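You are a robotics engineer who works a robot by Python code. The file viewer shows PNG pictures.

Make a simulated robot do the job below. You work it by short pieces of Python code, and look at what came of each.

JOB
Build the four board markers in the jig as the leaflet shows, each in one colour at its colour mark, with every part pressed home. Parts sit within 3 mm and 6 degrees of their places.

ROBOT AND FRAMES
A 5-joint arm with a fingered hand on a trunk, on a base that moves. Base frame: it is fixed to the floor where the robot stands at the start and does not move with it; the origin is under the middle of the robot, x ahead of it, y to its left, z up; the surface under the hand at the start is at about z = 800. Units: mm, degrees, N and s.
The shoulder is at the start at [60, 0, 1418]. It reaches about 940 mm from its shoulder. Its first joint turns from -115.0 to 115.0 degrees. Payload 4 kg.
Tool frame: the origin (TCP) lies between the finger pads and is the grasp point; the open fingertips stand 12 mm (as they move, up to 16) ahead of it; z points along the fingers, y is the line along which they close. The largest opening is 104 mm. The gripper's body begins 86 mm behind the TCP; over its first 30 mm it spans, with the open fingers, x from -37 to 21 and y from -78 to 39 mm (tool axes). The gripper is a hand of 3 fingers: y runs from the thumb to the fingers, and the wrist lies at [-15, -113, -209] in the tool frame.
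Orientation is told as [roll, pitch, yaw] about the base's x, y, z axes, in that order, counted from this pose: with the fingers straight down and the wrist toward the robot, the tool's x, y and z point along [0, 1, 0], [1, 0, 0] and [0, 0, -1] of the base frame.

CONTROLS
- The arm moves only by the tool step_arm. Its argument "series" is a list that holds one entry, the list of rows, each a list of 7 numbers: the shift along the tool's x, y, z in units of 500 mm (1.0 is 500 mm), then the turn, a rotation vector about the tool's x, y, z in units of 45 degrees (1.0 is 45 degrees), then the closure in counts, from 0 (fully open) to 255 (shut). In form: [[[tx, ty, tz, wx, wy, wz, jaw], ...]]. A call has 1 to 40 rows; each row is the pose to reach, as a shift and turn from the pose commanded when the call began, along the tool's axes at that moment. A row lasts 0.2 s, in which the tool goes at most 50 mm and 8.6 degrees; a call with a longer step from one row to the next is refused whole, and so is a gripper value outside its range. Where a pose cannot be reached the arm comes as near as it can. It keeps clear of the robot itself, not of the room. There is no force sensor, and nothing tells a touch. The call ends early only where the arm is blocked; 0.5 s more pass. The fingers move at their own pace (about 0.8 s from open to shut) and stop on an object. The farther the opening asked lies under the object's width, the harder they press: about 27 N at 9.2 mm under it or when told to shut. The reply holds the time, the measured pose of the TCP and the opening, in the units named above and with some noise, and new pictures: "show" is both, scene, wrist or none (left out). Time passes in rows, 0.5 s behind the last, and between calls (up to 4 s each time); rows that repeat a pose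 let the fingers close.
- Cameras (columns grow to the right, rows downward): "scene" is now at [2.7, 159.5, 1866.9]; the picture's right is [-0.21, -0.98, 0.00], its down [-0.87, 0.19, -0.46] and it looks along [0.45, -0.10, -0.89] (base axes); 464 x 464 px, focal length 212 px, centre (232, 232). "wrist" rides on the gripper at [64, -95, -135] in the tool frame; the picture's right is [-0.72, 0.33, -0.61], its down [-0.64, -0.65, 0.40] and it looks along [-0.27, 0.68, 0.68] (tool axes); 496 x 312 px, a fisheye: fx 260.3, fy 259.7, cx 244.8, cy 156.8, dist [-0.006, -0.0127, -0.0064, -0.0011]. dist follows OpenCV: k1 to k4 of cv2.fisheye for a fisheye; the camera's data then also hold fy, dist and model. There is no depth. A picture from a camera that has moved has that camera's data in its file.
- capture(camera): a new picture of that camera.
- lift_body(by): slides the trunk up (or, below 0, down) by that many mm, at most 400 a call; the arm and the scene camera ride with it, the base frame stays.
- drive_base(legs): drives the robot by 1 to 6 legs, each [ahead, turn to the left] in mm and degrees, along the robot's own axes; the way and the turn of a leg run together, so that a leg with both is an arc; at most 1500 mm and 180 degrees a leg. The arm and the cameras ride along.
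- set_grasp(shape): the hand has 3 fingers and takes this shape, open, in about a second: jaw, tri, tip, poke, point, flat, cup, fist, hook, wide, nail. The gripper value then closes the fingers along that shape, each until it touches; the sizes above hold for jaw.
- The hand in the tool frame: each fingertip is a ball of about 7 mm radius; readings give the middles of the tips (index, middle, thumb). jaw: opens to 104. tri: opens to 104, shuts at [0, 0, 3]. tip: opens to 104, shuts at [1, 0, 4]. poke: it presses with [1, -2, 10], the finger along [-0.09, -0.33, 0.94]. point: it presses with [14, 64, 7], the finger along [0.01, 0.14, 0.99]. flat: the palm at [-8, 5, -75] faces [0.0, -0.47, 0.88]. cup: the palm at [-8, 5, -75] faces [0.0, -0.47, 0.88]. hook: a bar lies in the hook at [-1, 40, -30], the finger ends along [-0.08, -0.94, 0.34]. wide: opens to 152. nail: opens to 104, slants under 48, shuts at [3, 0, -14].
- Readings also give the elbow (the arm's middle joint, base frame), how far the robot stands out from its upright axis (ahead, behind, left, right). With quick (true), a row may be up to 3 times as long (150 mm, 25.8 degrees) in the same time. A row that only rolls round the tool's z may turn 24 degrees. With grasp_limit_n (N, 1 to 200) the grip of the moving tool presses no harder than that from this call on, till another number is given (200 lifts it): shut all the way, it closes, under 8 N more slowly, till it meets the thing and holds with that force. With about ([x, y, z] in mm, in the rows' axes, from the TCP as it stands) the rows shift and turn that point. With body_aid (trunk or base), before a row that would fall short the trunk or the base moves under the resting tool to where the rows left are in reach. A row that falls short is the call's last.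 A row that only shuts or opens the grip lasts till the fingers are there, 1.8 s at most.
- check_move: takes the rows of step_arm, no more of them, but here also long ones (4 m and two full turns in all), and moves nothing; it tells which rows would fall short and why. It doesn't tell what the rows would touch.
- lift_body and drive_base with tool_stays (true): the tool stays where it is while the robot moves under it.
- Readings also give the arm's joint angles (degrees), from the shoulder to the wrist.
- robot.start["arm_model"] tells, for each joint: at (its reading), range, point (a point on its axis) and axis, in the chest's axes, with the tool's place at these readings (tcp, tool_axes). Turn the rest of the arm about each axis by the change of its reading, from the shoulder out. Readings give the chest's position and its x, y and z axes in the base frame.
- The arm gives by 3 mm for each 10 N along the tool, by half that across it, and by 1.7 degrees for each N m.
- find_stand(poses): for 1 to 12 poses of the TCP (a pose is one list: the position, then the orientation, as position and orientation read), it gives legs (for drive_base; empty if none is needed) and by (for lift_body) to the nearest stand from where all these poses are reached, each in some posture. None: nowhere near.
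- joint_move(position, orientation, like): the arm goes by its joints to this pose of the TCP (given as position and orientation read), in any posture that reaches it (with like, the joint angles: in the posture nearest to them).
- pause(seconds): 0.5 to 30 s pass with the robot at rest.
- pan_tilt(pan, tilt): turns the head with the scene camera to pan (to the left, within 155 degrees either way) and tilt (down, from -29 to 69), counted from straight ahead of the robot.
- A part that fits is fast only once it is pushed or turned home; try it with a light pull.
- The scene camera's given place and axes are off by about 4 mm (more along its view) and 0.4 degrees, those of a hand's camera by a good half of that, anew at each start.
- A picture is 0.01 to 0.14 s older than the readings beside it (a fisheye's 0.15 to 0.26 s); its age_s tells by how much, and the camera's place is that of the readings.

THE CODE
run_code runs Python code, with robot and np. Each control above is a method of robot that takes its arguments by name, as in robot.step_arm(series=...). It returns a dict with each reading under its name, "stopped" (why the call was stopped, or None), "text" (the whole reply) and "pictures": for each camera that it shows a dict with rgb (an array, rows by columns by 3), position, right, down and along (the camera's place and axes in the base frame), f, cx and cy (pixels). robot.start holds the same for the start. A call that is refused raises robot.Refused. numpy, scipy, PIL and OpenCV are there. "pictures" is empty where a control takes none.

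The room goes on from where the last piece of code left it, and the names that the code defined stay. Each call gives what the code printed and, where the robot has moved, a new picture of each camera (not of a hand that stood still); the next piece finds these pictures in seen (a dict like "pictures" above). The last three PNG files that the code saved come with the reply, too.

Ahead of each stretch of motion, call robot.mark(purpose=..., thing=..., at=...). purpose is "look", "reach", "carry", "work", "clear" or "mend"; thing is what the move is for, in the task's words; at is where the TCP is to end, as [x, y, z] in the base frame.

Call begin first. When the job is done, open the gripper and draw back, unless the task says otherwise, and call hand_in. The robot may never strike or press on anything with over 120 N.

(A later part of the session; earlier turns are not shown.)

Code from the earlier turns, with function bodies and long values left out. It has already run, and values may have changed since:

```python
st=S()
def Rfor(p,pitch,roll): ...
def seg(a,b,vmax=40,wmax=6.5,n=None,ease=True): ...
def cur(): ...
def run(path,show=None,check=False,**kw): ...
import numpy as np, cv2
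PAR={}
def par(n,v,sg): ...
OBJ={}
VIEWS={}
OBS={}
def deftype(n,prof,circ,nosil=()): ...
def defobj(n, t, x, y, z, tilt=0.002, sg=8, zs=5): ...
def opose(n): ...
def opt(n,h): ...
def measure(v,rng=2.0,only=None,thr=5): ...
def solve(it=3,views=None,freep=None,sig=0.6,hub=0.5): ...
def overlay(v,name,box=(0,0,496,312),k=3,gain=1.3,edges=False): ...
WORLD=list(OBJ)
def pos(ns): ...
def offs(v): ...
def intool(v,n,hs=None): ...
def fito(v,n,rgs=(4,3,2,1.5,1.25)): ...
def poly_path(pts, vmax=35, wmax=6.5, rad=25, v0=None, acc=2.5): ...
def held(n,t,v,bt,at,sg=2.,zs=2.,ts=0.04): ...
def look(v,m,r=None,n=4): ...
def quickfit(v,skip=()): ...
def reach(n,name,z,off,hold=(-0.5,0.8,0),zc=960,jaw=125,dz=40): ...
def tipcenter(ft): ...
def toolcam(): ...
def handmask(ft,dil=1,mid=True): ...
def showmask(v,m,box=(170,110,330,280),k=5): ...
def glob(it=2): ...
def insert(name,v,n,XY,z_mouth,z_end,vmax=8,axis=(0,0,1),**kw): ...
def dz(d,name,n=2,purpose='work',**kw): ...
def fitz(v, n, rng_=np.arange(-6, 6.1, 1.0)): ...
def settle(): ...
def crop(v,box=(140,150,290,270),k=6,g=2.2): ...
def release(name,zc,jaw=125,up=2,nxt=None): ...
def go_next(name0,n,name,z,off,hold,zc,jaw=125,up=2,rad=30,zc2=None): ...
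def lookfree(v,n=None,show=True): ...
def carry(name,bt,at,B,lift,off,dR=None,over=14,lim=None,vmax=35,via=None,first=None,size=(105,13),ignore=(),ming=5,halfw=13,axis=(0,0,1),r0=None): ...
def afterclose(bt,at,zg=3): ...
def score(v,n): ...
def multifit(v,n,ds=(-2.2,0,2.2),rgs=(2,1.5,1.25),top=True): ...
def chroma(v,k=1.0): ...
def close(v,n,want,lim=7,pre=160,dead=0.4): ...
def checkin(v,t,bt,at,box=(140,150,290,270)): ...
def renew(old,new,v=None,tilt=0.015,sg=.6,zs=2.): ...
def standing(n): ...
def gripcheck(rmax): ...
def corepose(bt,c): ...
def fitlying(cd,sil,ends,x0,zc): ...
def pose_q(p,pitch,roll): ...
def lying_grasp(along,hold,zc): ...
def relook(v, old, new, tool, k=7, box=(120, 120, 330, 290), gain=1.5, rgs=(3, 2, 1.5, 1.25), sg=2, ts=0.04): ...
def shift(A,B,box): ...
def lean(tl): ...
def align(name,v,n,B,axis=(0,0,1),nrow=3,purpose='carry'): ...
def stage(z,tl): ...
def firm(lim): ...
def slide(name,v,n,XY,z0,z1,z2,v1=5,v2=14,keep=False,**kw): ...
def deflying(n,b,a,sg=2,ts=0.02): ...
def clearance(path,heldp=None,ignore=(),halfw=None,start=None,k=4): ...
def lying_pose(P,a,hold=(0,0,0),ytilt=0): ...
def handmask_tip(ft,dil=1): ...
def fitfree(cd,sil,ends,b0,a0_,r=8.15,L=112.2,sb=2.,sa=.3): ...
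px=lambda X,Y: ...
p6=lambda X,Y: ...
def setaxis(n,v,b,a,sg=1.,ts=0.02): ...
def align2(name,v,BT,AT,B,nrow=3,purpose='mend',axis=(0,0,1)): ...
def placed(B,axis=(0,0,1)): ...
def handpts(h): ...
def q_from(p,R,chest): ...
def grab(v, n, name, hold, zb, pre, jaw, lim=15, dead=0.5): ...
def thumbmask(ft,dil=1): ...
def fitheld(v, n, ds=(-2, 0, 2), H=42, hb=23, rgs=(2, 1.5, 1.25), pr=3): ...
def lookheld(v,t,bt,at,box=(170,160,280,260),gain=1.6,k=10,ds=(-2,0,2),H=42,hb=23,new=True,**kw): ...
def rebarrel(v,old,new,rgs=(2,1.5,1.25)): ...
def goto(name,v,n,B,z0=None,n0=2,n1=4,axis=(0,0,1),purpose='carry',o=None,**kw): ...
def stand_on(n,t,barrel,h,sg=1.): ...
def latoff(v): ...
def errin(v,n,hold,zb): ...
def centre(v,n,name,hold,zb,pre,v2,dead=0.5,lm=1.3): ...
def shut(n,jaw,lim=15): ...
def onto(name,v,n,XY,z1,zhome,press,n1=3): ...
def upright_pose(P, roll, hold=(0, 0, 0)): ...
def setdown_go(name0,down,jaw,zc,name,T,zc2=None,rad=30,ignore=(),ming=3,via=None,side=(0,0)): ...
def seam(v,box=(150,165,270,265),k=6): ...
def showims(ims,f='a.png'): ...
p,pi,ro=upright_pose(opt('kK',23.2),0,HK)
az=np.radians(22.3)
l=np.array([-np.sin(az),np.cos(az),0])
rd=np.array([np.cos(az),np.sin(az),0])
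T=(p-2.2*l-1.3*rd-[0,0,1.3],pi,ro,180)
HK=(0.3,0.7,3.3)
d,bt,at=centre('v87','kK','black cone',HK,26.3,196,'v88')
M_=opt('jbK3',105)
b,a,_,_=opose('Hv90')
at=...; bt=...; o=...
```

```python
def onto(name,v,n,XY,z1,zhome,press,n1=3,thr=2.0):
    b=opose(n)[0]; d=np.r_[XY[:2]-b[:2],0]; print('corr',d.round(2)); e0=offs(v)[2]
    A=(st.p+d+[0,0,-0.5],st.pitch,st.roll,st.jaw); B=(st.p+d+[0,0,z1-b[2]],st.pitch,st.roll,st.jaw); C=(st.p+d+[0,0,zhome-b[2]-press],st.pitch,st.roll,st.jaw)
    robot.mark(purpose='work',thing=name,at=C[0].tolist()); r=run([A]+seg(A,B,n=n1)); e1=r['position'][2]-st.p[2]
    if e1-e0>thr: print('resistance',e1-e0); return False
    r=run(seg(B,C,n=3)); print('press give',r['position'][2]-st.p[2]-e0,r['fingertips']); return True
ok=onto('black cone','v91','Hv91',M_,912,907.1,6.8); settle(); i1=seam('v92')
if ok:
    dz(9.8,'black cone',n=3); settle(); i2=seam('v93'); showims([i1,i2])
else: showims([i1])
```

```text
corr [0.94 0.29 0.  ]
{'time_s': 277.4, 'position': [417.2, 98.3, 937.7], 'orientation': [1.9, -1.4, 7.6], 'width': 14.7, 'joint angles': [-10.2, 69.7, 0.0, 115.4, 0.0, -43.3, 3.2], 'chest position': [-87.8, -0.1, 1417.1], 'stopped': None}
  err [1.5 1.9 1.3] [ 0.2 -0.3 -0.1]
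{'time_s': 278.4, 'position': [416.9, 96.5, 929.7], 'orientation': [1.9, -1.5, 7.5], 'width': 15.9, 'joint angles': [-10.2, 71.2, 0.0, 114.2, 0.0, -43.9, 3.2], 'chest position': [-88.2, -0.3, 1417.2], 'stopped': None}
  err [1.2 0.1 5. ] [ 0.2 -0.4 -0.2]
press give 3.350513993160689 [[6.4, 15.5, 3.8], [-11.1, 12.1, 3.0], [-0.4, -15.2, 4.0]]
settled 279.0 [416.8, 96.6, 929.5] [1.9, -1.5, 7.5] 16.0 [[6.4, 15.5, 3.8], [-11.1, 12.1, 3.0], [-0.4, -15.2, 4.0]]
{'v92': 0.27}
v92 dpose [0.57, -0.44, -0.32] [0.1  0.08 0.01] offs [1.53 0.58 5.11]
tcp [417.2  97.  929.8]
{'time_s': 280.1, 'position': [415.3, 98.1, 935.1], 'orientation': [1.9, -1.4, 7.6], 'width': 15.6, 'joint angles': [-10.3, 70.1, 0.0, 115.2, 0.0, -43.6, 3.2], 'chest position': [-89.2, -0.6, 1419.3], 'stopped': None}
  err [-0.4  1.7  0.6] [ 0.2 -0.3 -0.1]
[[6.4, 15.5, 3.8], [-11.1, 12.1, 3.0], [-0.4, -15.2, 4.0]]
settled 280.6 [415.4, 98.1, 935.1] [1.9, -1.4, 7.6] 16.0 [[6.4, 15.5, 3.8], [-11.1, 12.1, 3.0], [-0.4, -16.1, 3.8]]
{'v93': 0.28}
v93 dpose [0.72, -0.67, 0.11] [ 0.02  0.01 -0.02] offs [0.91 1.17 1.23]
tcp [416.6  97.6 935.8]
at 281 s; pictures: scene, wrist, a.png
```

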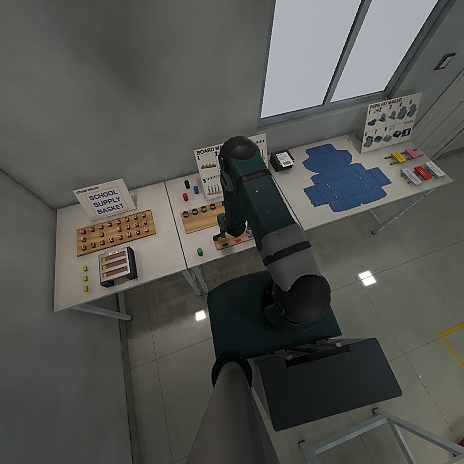

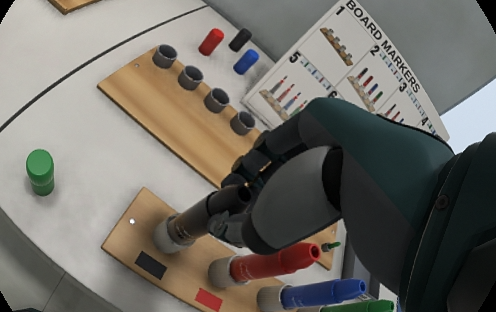

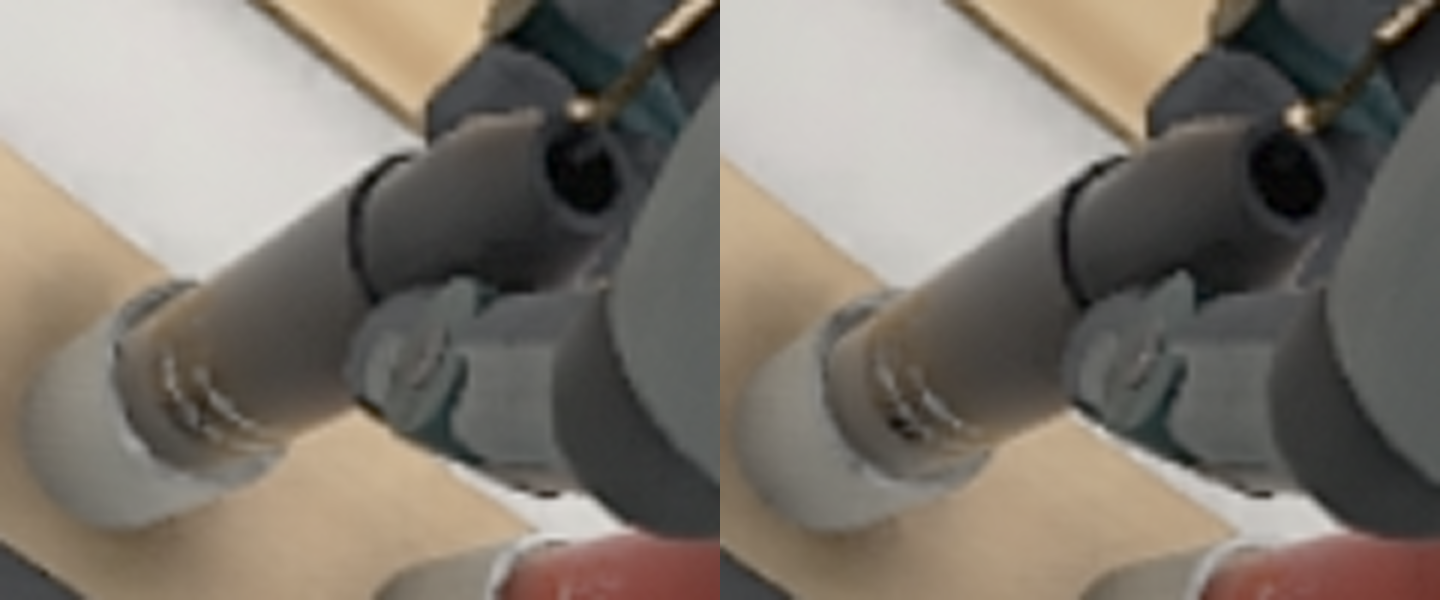

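```python
hh=lambda *a:{k:1. for k in a}
deftype('mk',[('b_r',0),('b_r',hh('b_h','k_h')),('k_r2',hh('b_h','k_h')),('k_rm',hh('b_h','k_hm')),('k_rt',hh('b_h','k_H'))],[('b_r',hh('b_h','k_h')),('k_rt',hh('b_h','k_H')),('k_ri',hh('b_h','k_H'))])
for c,bn in (('K','jbK3'),('R','jbR2'),('B','jbB4'),('G','jbG3')):
    b=opose(bn)[0]; defobj('m'+c,'mk',b[0],b[1],'zs',tilt=0.003,sg=1.5); WORLD.append('m'+c); WORLD.remove(bn)
for n in ('jkR','jkG','jkB','jcK'): WORLD.remove(n)
HN=(0.7,-0.3,3.3); RN=-12
p,pi,ro=upright_pose(opt('nK',28),RN,HN); print(p,pi,Rfor(p,pi,ro)[1].round())
SHAPE='tip'; clearance([(p,pi,ro,205)],start=(p+[0,0,40],pi,ro,205),ignore=('nK',)); SHAPE='jaw'
T=(p+[0,0,45]-[1,1.3,1.5],pi,ro,172); clearance([T[:3]+(0,)],start=T)
setdown_go('black cone',3.5,172,985,'black nib',T,zc2=950,rad=[22,40],ming=1.5)
r=robot.set_grasp(shape='tip'); SHAPE='tip'; st.jaw=0; st.last=r
lookfree('v94','nK',False); overlay('v94','a.png')
```

```text
[558.57071857  38.12868709 839.60743562] 142.39165515025417 [ -3.  90.   0.  73.   0. -21. -12.]
gaps [('mK', 3.8, 'hand16', [559.0, 38.0, 840.0]), ('hnK', 12.4, 'hand0', [559.0, 38.0, 840.0]), ('mR', 30.9, 'hand15', [559.0, 38.0, 840.0]), ('hnB', 43.3, 'hand7', [559.0, 38.0, 840.0])]
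gaps [('mK', 40.9, 'hand17', [558.0, 37.0, 883.0]), ('hcB', 42.6, 'hand0', [558.0, 37.0, 883.0]), ('mR', 43.0, 'hand9', [558.0, 37.0, 883.0]), ('sR', 55.1, 'hand8', [558.0, 37.0, 883.0])]
gaps [('mK', 4.6, 'hand0', [416.0, 97.0, 935.0]), ('nK', 34.3, 'hand0', [559.0, 38.0, 885.0]), ('mR', 37.6, 'hand8', [476.0, 73.0, 972.0]), ('nB', 54.0, 'hand4', [559.0, 38.0, 885.0])]
11
{'time_s': 281.4, 'position': [415.3, 97.5, 932.5], 'orientation': [1.9, -1.4, 7.6], 'width': 16.0, 'joint angles': [-10.3, 70.8, 0.0, 114.6, 0.0, -43.7, 3.2], 'chest position': [-88.7, 0.9, 1417.6], 'stopped': None}
  err [-0.4  1.1  1.5] [ 0.2 -0.3 -0.1]
{'time_s': 282.9, 'position': [416.4, 97.6, 931.7], 'orientation': [2.0, -1.2, 7.5], 'width': 32.9, 'joint angles': [-10.3, 70.6, 0.0, 114.8, 0.0, -43.7, 3.2], 'chest position': [-88.8, 0.9, 1417.6], 'stopped': None}
  err [ 0.7  1.2 -0.3] [ 0.2 -0.1 -0.2]
{'time_s': 285.6, 'position': [557.9, 37.3, 885.3], 'orientation': [-7.1, -0.2, 12.1], 'width': 33.2, 'joint angles': [-3.0, 82.5, 0.0, 81.7, 0.0, -21.9, -11.6], 'chest position': [-88.9, 0.9, 1417.6], 'stopped': None}
  err [0.3 0.5 2.2] [ 0.2 -0.2 -0.3]
settled 287.1 [557.8, 37.3, 885.3] [-7.1, -0.2, 12.1] 103.6 [[-0.5, 57.7, 2.0], [-8.7, -4.4, -47.1], [-0.1, -58.4, 2.2]]
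{'v94': 0.22}
v94 dpose [0.3, -0.12, -0.18] [ 0.    0.   -0.11] offs [0.91 1.15 2.43]
nK in tool: axis at z=0 [ 0.47 -0.18] base [ 9.78 -0.38 76.68] tilt [-6.91  0.15]
at 287 s; pictures: scene, wrist, a.png
```

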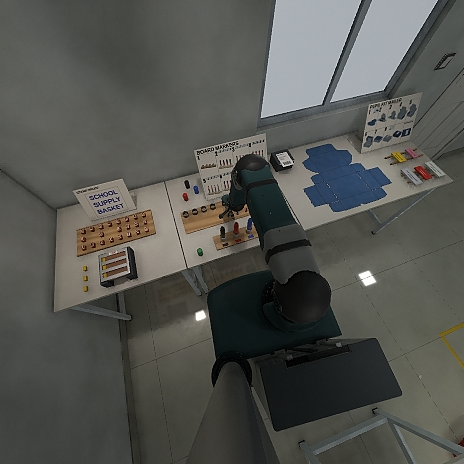

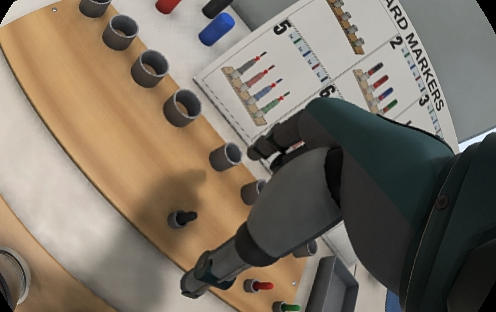

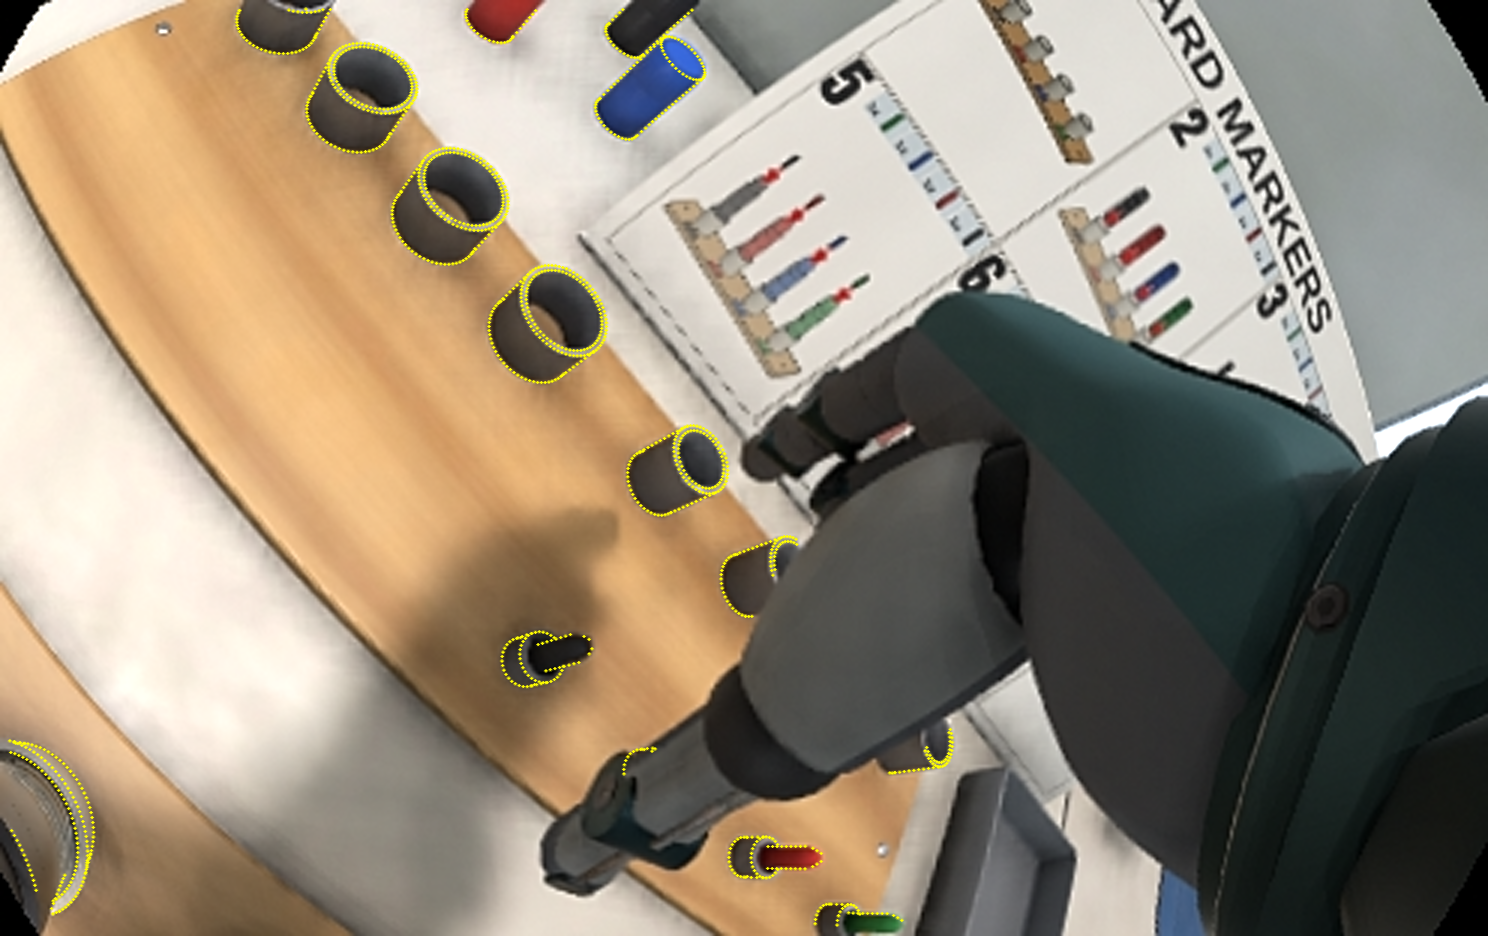

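```python
for ro_ in (-8,-5,0):
    p,pi,ro=upright_pose(opt('nK',28),ro_,HN); clearance([(p,pi,ro,205)],start=(p+[0,0,40],pi,ro,205),ignore=('nK',),k=2)
par('n_rt',1.5,1); par('n_h',29,3); par('n_H',36,2)
deftype('nib',[('n_r',0),('n_r','n_h'),('n_rt','n_H')],[('n_r',0),('n_rt','n_H')])
vs=['v57','v58','v59','v60','v61','v66','v67','v81','v82','v94']; ks=['nK','nB','nR','nG']
for rg in (1.5,1.25,1.25):
    for v in vs: measure(v,rg,only=ks)
    o_=solve(2,views=vs,freep=lambda k:k.startswith('n_') or k[:3] in [x+'.' for x in ks])
print({k:round(float(v),2) for k,v in PAR.items() if k.startswith('n_')}); pos(ks)
overlay('v57','a.png',(183,108,243,158),12,1.5); overlay('v82','b.png',(255,255,355,305),12,1.5)
```

```text
gaps [('mK', 9.4, 'hand16', [559.0, 38.0, 840.0]), ('hnK', 12.4, 'hand0', [559.0, 38.0, 840.0])]
gaps [('hnK', 12.4, 'hand7', [559.0, 38.0, 840.0]), ('mK', 13.4, 'hand16', [559.0, 38.0, 840.0])]
gaps [('hnK', 12.3, 'hand7', [559.0, 38.0, 840.0]), ('mK', 19.5, 'hand16', [559.0, 38.0, 840.0])]
{'n_r': 3.92, 'n_h': 30.65, 'n_H': 35.65, 'n_rt': 0.6}
nK [558.5  38.4 808.2] [ 0.3 -0.1] 0.28 0.12
nB [565.4 -16.2 808.2] [-0.  -0.1] 0.24 0.26
nR [572.1 -70.5 808.2] [-0.1 -0.1] 0.21 0.29
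nG [ 579.  -125.5  808.2] [ 0.  -0.2] 0.21 0.25
at 287 s; pictures: a.png, b.png
```

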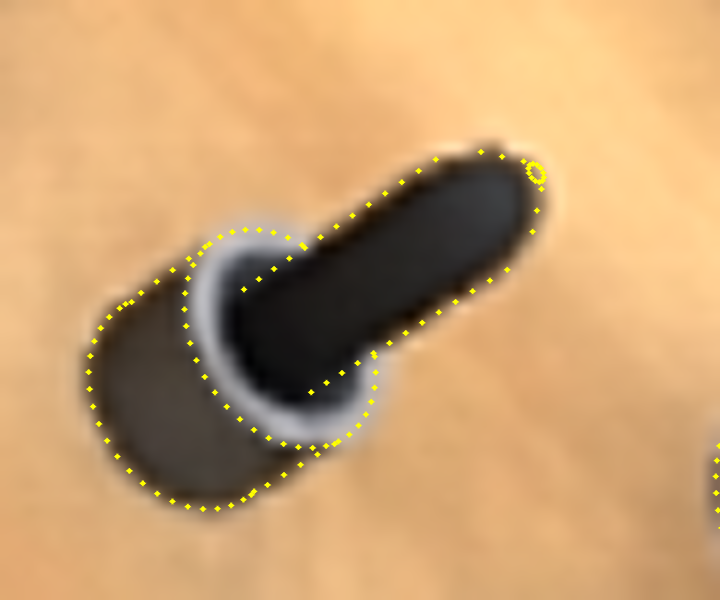

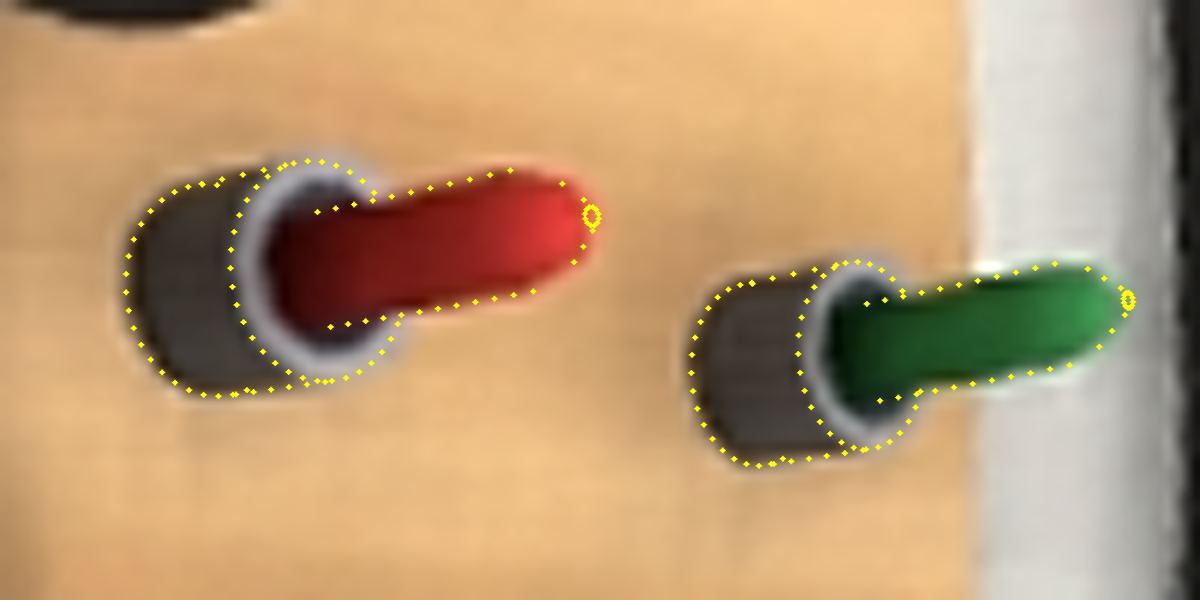

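```python
RN=-7; HN=(0.7,-0.4,3.3)
p,pi,ro=upright_pose(opt('nK',27.5),RN,HN); T=(p-np.array([1.0,1.2,2.2]),pi,ro,212)
path=seg(cur(),T,n=6); path=[x[:3]+(min(212,65*(i+1)),) for i,x in enumerate(path)]; clearance(path,ignore=('nK',))
robot.mark(purpose='reach',thing='black nib',at=T[0].tolist()); run(path); lookfree('v95','nK',False); overlay('v95','a.png',(185,165,275,255),12,2.2); print(errin('v95','nK',HN,30.7)[0],latoff('v95')[0])
```

```text
gaps [('mK', 8.8, 'hand16', [558.0, 37.0, 837.0]), ('hnK', 9.0, 'hand0', [558.0, 37.0, 837.0]), ('mR', 29.3, 'hand15', [558.0, 37.0, 837.0]), ('nB', 39.8, 'hand5', [558.0, 37.0, 837.0])]
{'time_s': 288.7, 'position': [557.7, 37.9, 837.9], 'orientation': [-4.0, -0.1, 7.9], 'width': 23.1, 'joint angles': [-2.7, 90.5, 0.0, 73.1, 0.0, -21.0, -6.6], 'chest position': [-88.7, 0.9, 1417.6], 'stopped': None}
  err [-0.4  1.2  1. ] [ 0.2 -0.1 -0.2]
settled 289.2 [557.7, 37.9, 838.0] [-4.0, -0.1, 7.9] 18.9 [[1.4, 12.6, 3.2], [-9.1, -4.2, -48.4], [0.1, -16.1, 1.9]]
{'v95': 0.22}
v95 dpose [0.24, -0.49, 0.35] [ 0.01 -0.07 -0.04] offs [0.6  1.58 1.75]
nK in tool: axis at z=0 [ 0.01 -0.05] base [ 2.17 -0.3  30.31] tilt [-4.08  0.48]
[-0.45236923  0.32196402 -0.39080335] 1.5431648059346101
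at 289 s; pictures: scene, wrist, a.png
```

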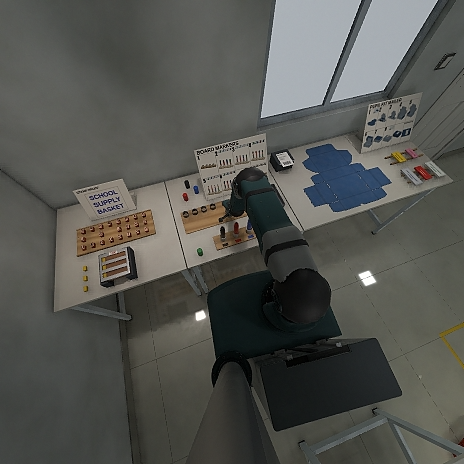

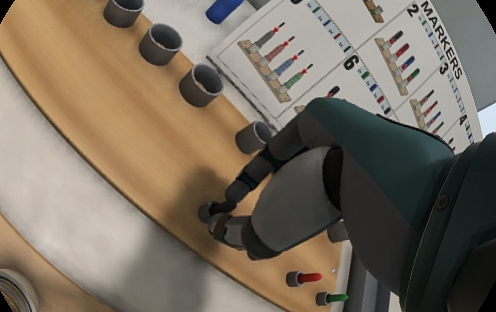

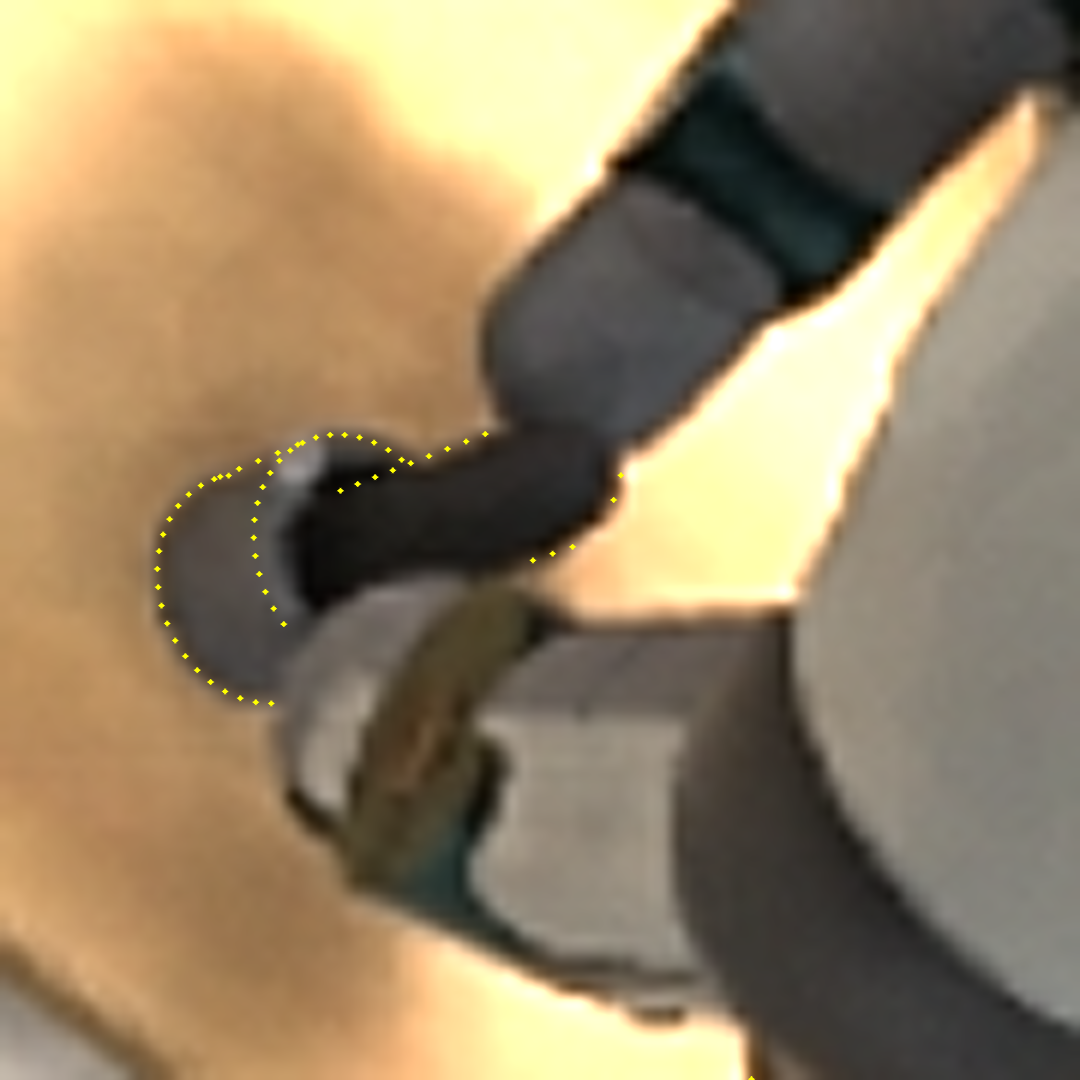

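```python
d,bt,at=errin('v95','nK',HN,30.7)
r=run([(st.p,st.pitch,st.roll,246)]*3,grasp_limit_n=7); print(r['fingertips']); WORLD.remove('nK'); settle()
o=lookheld('v96','nib',bt,at,box=(185,165,275,255),k=12,gain=2.2,H=36,hb=27,ds=(-1.2,0,1.2),sg=1.,zs=.4,ts=0.05)
```

```text
{'time_s': 290.6, 'position': [557.7, 37.9, 838.0], 'orientation': [-4.0, -0.1, 7.9], 'width': 6.6, 'joint angles': [-2.7, 90.5, 0.0, 73.1, 0.0, -21.0, -6.7], 'chest position': [-88.8, 0.9, 1417.6], 'stopped': None}
  err [-0.4  1.2  1.1] [ 0.2 -0.1 -0.2]
[[0.9, 8.1, 3.5], [-8.5, -3.9, -51.9], [0.2, -9.7, 3.0]]
settled 291.1 [557.7, 37.9, 838.0] [-4.0, -0.1, 7.9] 6.7 [[0.9, 8.1, 3.5], [-9.0, -3.1, -55.7], [0.2, -9.7, 3.0]]
{'v96': 0.21}
v96 dpose [0.22, -0.51, 0.35] [ 0.   -0.06 -0.04] offs [0.58 1.56 1.74]
7.7 [558.8  39.2 808. ] [ 0.3 -3. ]
7.6 [558.7  39.2 807.9] [ 0.2 -2.9]
7.5 [558.8  39.2 808. ] [ 0.5 -3. ]
Hv96 [558.9  39.4 808. ] [ 0.2 -3.3] 0.79 0.63
Hv96 in tool: axis at z=0 [-0.7   0.23] base [ 3.2   0.25 30.52] tilt [-7.25 -0.03]
at 291 s; pictures: scene, wrist, a.png
```

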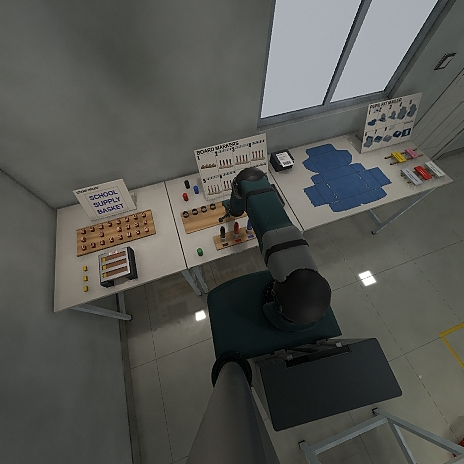

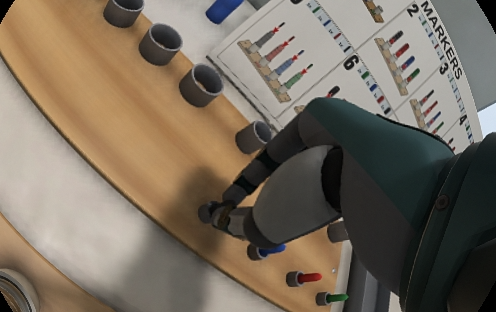

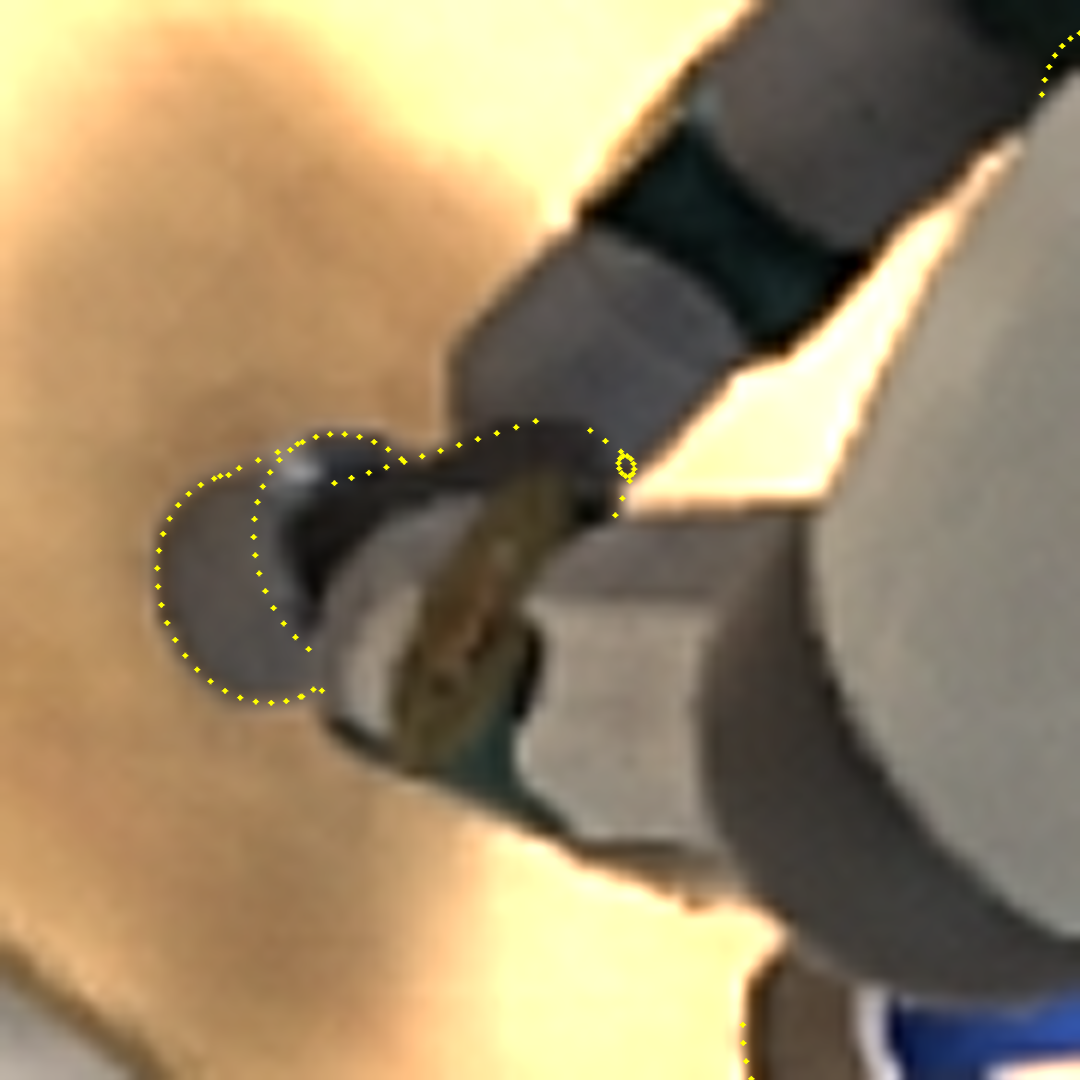

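```python
tgt=st.p+[0,0,60]; robot.mark(purpose='carry',thing='black nib',at=[417.7,98.2,985]); run(poly_path([cur(),(tgt,st.pitch,st.roll,st.jaw)],vmax=16,acc=2.5)); settle()
o=lookheld('v97','nib',bt,at,box=(185,175,255,245),k=15,gain=1.7,H=36,hb=27,ds=(-1.2,0,1.2),sg=.8,zs=.3,ts=0.04)
```

```text
{'time_s': 292.8, 'position': [558.6, 37.8, 898.1], 'orientation': [-4.0, -0.1, 7.9], 'width': 6.7, 'joint angles': [-2.7, 80.4, 0.0, 83.6, 0.0, -21.3, -6.7], 'chest position': [-88.8, 0.9, 1417.6], 'stopped': None}
  err [0.5 1.1 1.2] [ 0.2 -0.1 -0.2]
settled 293.3 [558.6, 37.8, 897.9] [-4.0, -0.1, 7.9] 6.7 [[0.9, 8.1, 3.5], [-9.2, -2.1, -59.5], [0.2, -9.7, 3.0]]
{'v97': 0.21}
v97 dpose [0.13, -0.78, -0.31] [-0.   -0.02 -0.09] offs [0.78 1.53 1.3 ]
28.4 [558.9  38.1 868.2] [-0.2  0.9]
28.4 [558.9  38.1 868.2] [0.1 0.7]
28.4 [558.9  38.1 868.2] [-0.2  0.8]
Hv97 [558.9  38.1 868.2] [0.1 0.7] 0.28 0.18
Hv97 in tool: axis at z=0 [0.22 0.14] base [ 1.94 -0.07 29.93] tilt [-3.28  0.39]
at 293 s; pictures: scene, wrist, a.png
```

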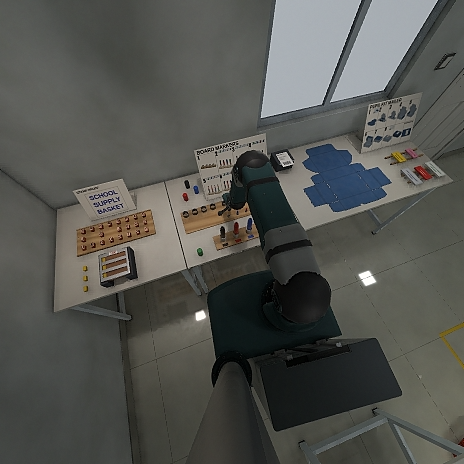

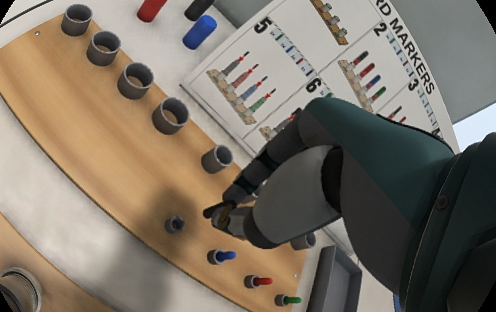

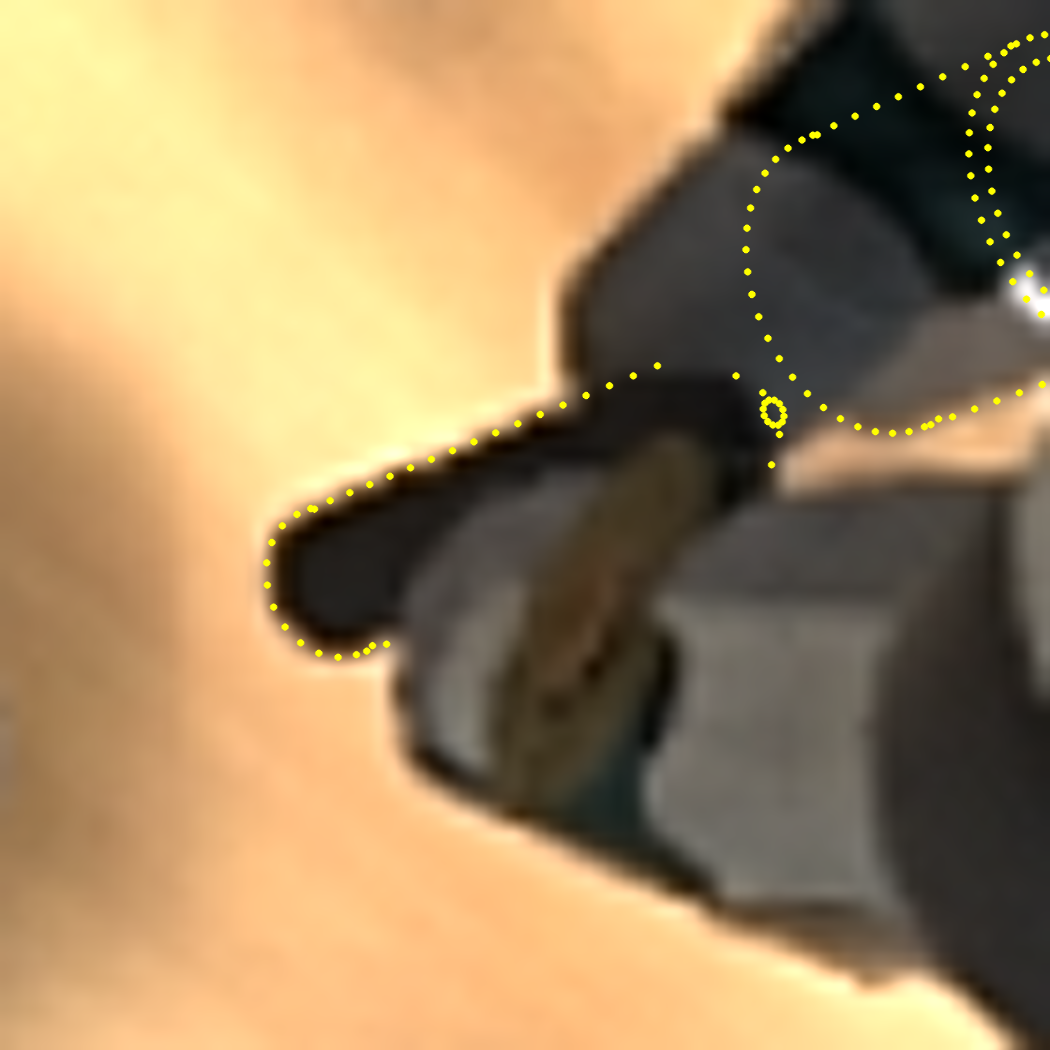

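```python
bt,at=o; M_=opt('mK',136.4)
carry('black nib',bt,at,np.r_[M_[:2],966],105,off=(1.0,1.0,1.2),over=14,size=(36,4),halfw=3,ming=5,r0=55)
settle()
def remk(v,old,new,rgs=(2.5,2,1.5,1.25),sg=1.5,ts=0.004):
    b=opose(old)[0]; defobj(new,OBJ[old]['t'],b[0],b[1],'zs',tilt=ts,sg=sg); WORLD[WORLD.index(old)]=new
    V=VIEWS[v]; V['objs'][V['objs'].index(old)]=new; OBS[v]=[g for g in OBS[v] if g['o']!=old]; fr=V['free']; V['free']=V.get('free2',fr); chroma(v,1.); fito(v,new,rgs); chroma(v,.5); V['free']=fr
    print(new,'top',opt(new,136.4).round(2))
def lookpose(v,skip=('mK','mR','mB','mG')):
    look(v,handmask(st.last['fingertips'])); quickfit(v,[n for n in WORLD if n[:2] in skip])
def looknib(v,bt,at,mk,new,box=(165,175,255,265),k=12,gain=2.0,fit=True):
    n='H'+v; look(v,handmask(st.last['fingertips'])); held(n,'nib',v,bt,at,sg=.5,zs=.2,ts=0.02); quickfit(v,[n]+[m for m in WORLD if m[0]=='m'])
    held(n,'nib',v,bt,at,sg=.5,zs=.2,ts=0.02); VIEWS[v]['free2']=thumbmask(st.last['fingertips']); remk(v,mk,new)
    fr=VIEWS[v]['free']; VIEWS[v]['free']=VIEWS[v]['free2']; print('nib if no slip',opose(n)[0].round(2))
    if fit: chroma(v,1.); fito(v,n,(1.25,1.25)); chroma(v,.5)
    overlay(v,'a.png',box,k,gain); VIEWS[v]['free']=fr; return intool(v,n)
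o=looknib('v98',bt,at,'mK','mK2',box=(150,175,255,275),k=10)
```

```text
gaps [('mK', 15.8, 'part', [417.0, 97.0, 995.0]), ('hnK', 49.6, 'part', [558.0, 37.0, 899.0]), ('nB', 51.6, 'part', [558.0, 37.0, 899.0]), ('mR', 55.8, 'part', [453.0, 81.0, 1007.0])]
{'time_s': 296.0, 'position': [416.1, 98.7, 996.2], 'orientation': [-3.2, -0.5, 15.1], 'width': 6.7, 'joint angles': [-11.0, 59.1, 0.0, 122.0, 0.0, -38.7, -5.3], 'chest position': [-88.7, 1.0, 1417.6], 'stopped': None}
  err [-0.5  1.8  1.4] [ 0.1 -0.1  0.1]
settled 296.5 [416.5, 98.9, 996.6] [-3.2, -0.5, 15.1] 6.7 [[0.9, 8.1, 3.5], [-9.2, -2.1, -59.5], [0.2, -9.7, 3.0]]
{'v98': 0.22}
v98 dpose [0.19, -0.44, 0.28] [-0.03 -0.03 -0.05] offs [0.09 1.9  1.59]
mK2 [417.5  98.3 812.6] [-0.1 -0. ] 0.44 0.3
mK2 top [417.38  98.26 948.99]
nib if no slip [416.8   99.17 966.39]
Hv98 [416.9  99.2 966.4] [-0.5  0.1] 0.24 0.15
Hv98 in tool: axis at z=0 [0.47 0.08] base [ 1.99  0.04 29.92] tilt [-2.91  0.09]
at 297 s; pictures: scene, wrist, a.png
```

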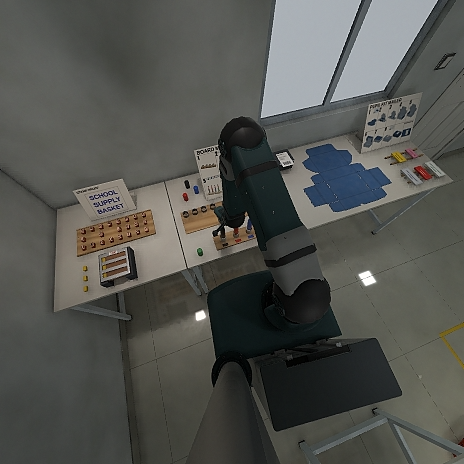

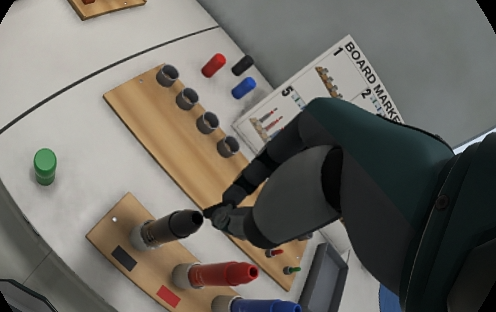

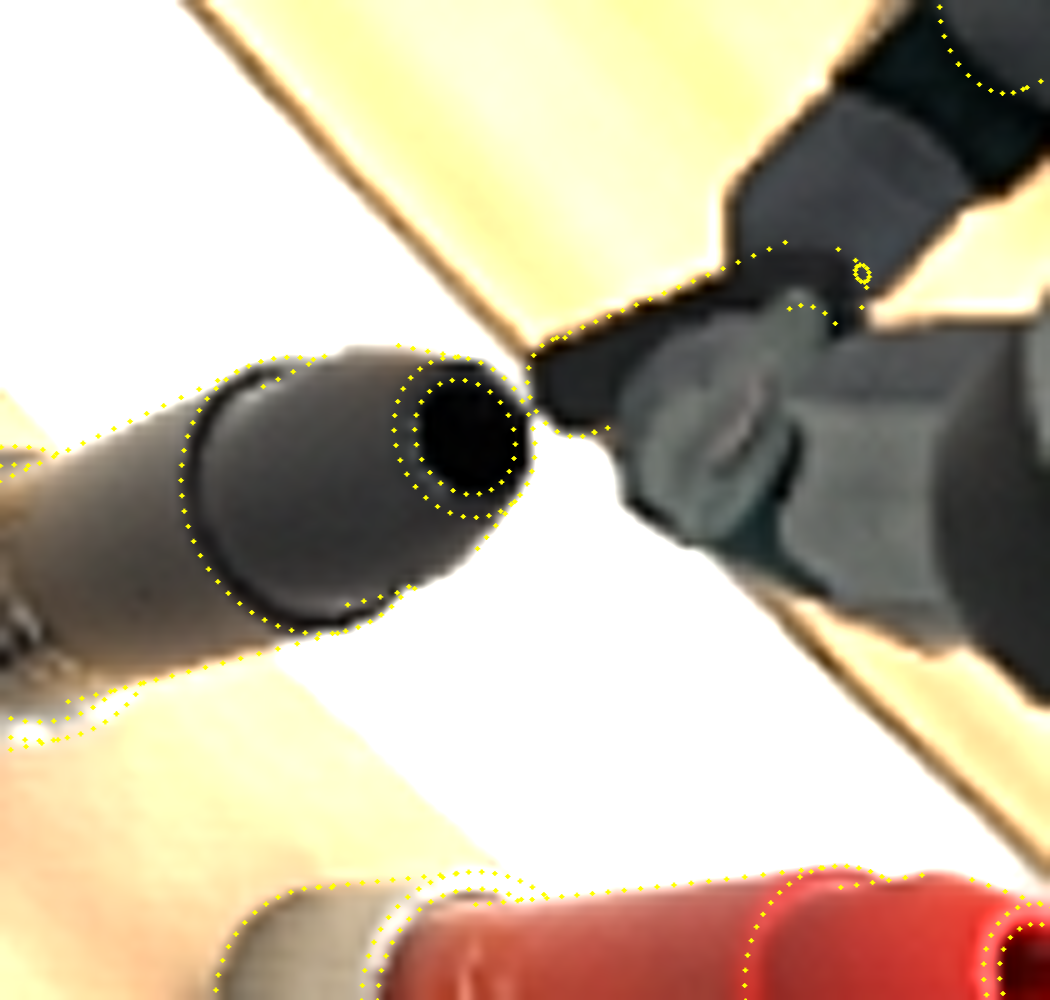

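```python
def shift(name,v,n,XY,z,n1=4,purpose='carry',first=True,**kw):
    b=opose(n)[0]; d=np.r_[XY[:2]-b[:2],0]; print('corr',d.round(2))
    A=(st.p+d+[0,0,-0.5],st.pitch,st.roll,st.jaw); B=(st.p+d+[0,0,z-b[2]],st.pitch,st.roll,st.jaw)
    robot.mark(purpose=purpose,thing=name,at=B[0].tolist()); return run(([A]+seg(A,B,n=n1)) if first else seg(cur(),B,n=n1),**kw)
bt,at=o; M_=opt('mK2',136.4)
shift('black nib','v98','Hv98',M_,951.3,first=False); settle(); o=looknib('v99',bt,at,'mK2','mK3',fit=False)
```

```text
corr [ 0.49 -0.99  0.  ]
{'time_s': 297.8, 'position': [419.4, 96.4, 981.6], 'orientation': [-3.3, -0.5, 15.0], 'width': 6.0, 'joint angles': [-10.8, 61.8, 0.0, 120.0, 0.0, -39.5, -5.4], 'chest position': [-88.8, 0.9, 1417.6], 'stopped': None}
  err [2.3 0.5 1.9] [ 0.  -0.1  0.1]
settled 298.3 [419.4, 96.5, 981.5] [-3.3, -0.5, 15.0] 5.8 [[1.1, 8.8, 4.3], [-9.2, -2.1, -59.5], [0.2, -8.6, 1.7]]
{'v99': 0.22}
v99 dpose [-0.14, -0.48, -0.11] [-0.07  0.   -0.04] offs [1.7  1.5  1.68]
mK3 [417.7  98.3 812.6] [-0. -0.] 0.43 0.28
mK3 top [417.67  98.19 948.99]
nib if no slip [419.01  97.8  951.39]
Hv99 in tool: axis at z=0 [0.47 0.08] base [ 1.99  0.04 29.92] tilt [-2.91  0.09]
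at 298 s; pictures: scene, wrist, a.png
```

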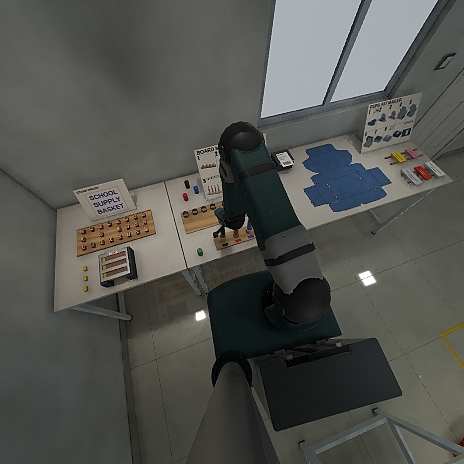

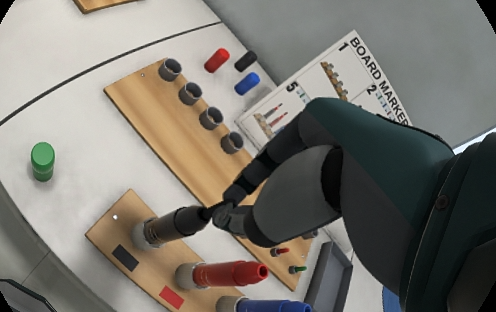

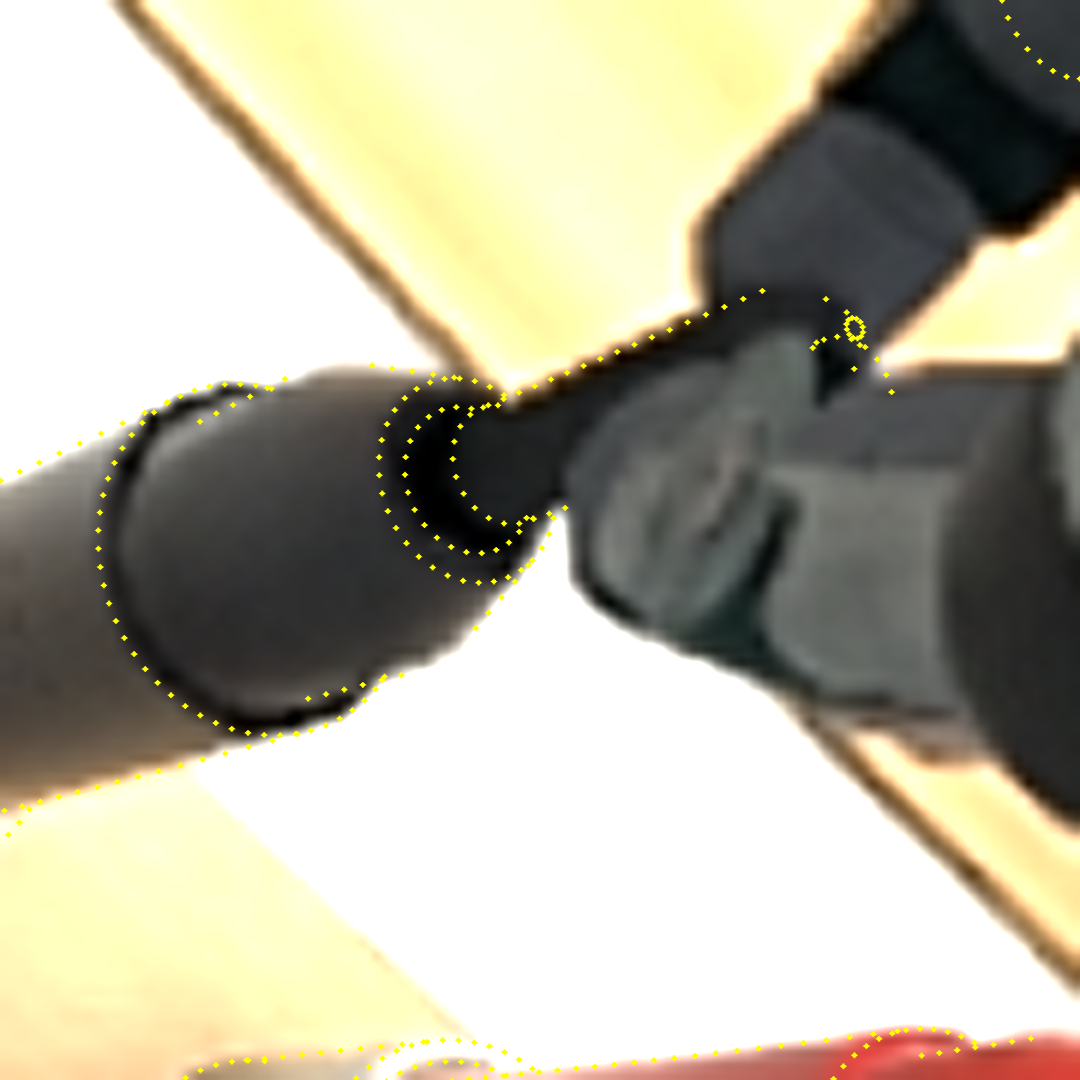

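```python
M_=(opt('mK3',136.4)+opt('mK2',136.4))/2
shift('black nib','v99','Hv99',M_+[0.3,0,0],950.4,n1=2,first=False); settle(); o=looknib('v100',bt,at,'mK3','mK4',fit=False)
e=opose('Hv100')[0][:2]-opt('mK4',136.4)[:2]; print('err',e)
if np.linalg.norm(e)<0.75:
    dz(-6.5,'black nib',n=3); settle(); o=looknib('v101',bt,at,'mK4','mK5',fit=False)
```

```text
corr [-1.18  0.42  0.  ]
{'time_s': 299.2, 'position': [417.4, 97.3, 981.3], 'orientation': [-3.3, -0.5, 15.0], 'width': 4.6, 'joint angles': [-10.9, 61.8, 0.0, 120.2, 0.0, -39.6, -5.4], 'chest position': [-88.8, 0.9, 1417.6], 'stopped': None}
  err [1.5 0.9 2.6] [ 0.  -0.1  0. ]
settled 299.7 [417.4, 97.3, 981.3] [-3.3, -0.5, 15.0] 5.4 [[1.1, 8.8, 4.3], [-8.3, -3.2, -55.9], [0.7, -10.5, 1.9]]
{'v100': 0.23}
v100 dpose [0.46, -0.3, 0.13] [-0.02 -0.07 -0.04] offs [1.8  1.43 2.46]
mK4 [417.6  98.2 812.6] [-0. -0.] 0.43 0.28
mK4 top [417.6   98.14 948.99]
nib if no slip [417.92  98.17 951.19]
Hv100 in tool: axis at z=0 [0.47 0.08] base [ 1.99  0.04 29.92] tilt [-2.91  0.09]
err [0.31358954 0.02374033]
{'time_s': 301.0, 'position': [415.5, 97.8, 974.1], 'orientation': [-3.3, -0.6, 15.0], 'width': 3.6, 'joint angles': [-10.9, 62.8, 0.0, 119.7, 0.0, -40.2, -5.3], 'chest position': [-88.9, 0.8, 1417.5], 'stopped': None}
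  err [-0.4  1.4  1.9] [ 0.  -0.2  0. ]
[[0.8, 10.2, 3.9], [-7.7, -3.2, -56.4], [0.0, -8.4, 2.9]]
settled 301.6 [416.2, 96.9, 974.1] [-3.3, -0.5, 15.0] 6.7 [[1.2, 9.3, 3.0], [-8.2, -4.2, -51.2], [0.0, -10.3, 2.2]]
{'v101': 0.21}
v101 dpose [0.24, -0.18, 0.48] [-0.09 -0.07 -0.06] offs [0.88 1.82 2.85]
mK5 [417.   99.  812.6] [0. 0.] 0.45 0.27
mK5 top [417.06  99.14 948.99]
nib if no slip [417.02  98.55 945.07]
Hv101 in tool: axis at z=0 [0.47 0.08] base [ 1.99  0.04 29.92] tilt [-2.91  0.09]
at 302 s; pictures: scene, wrist, a.png
```

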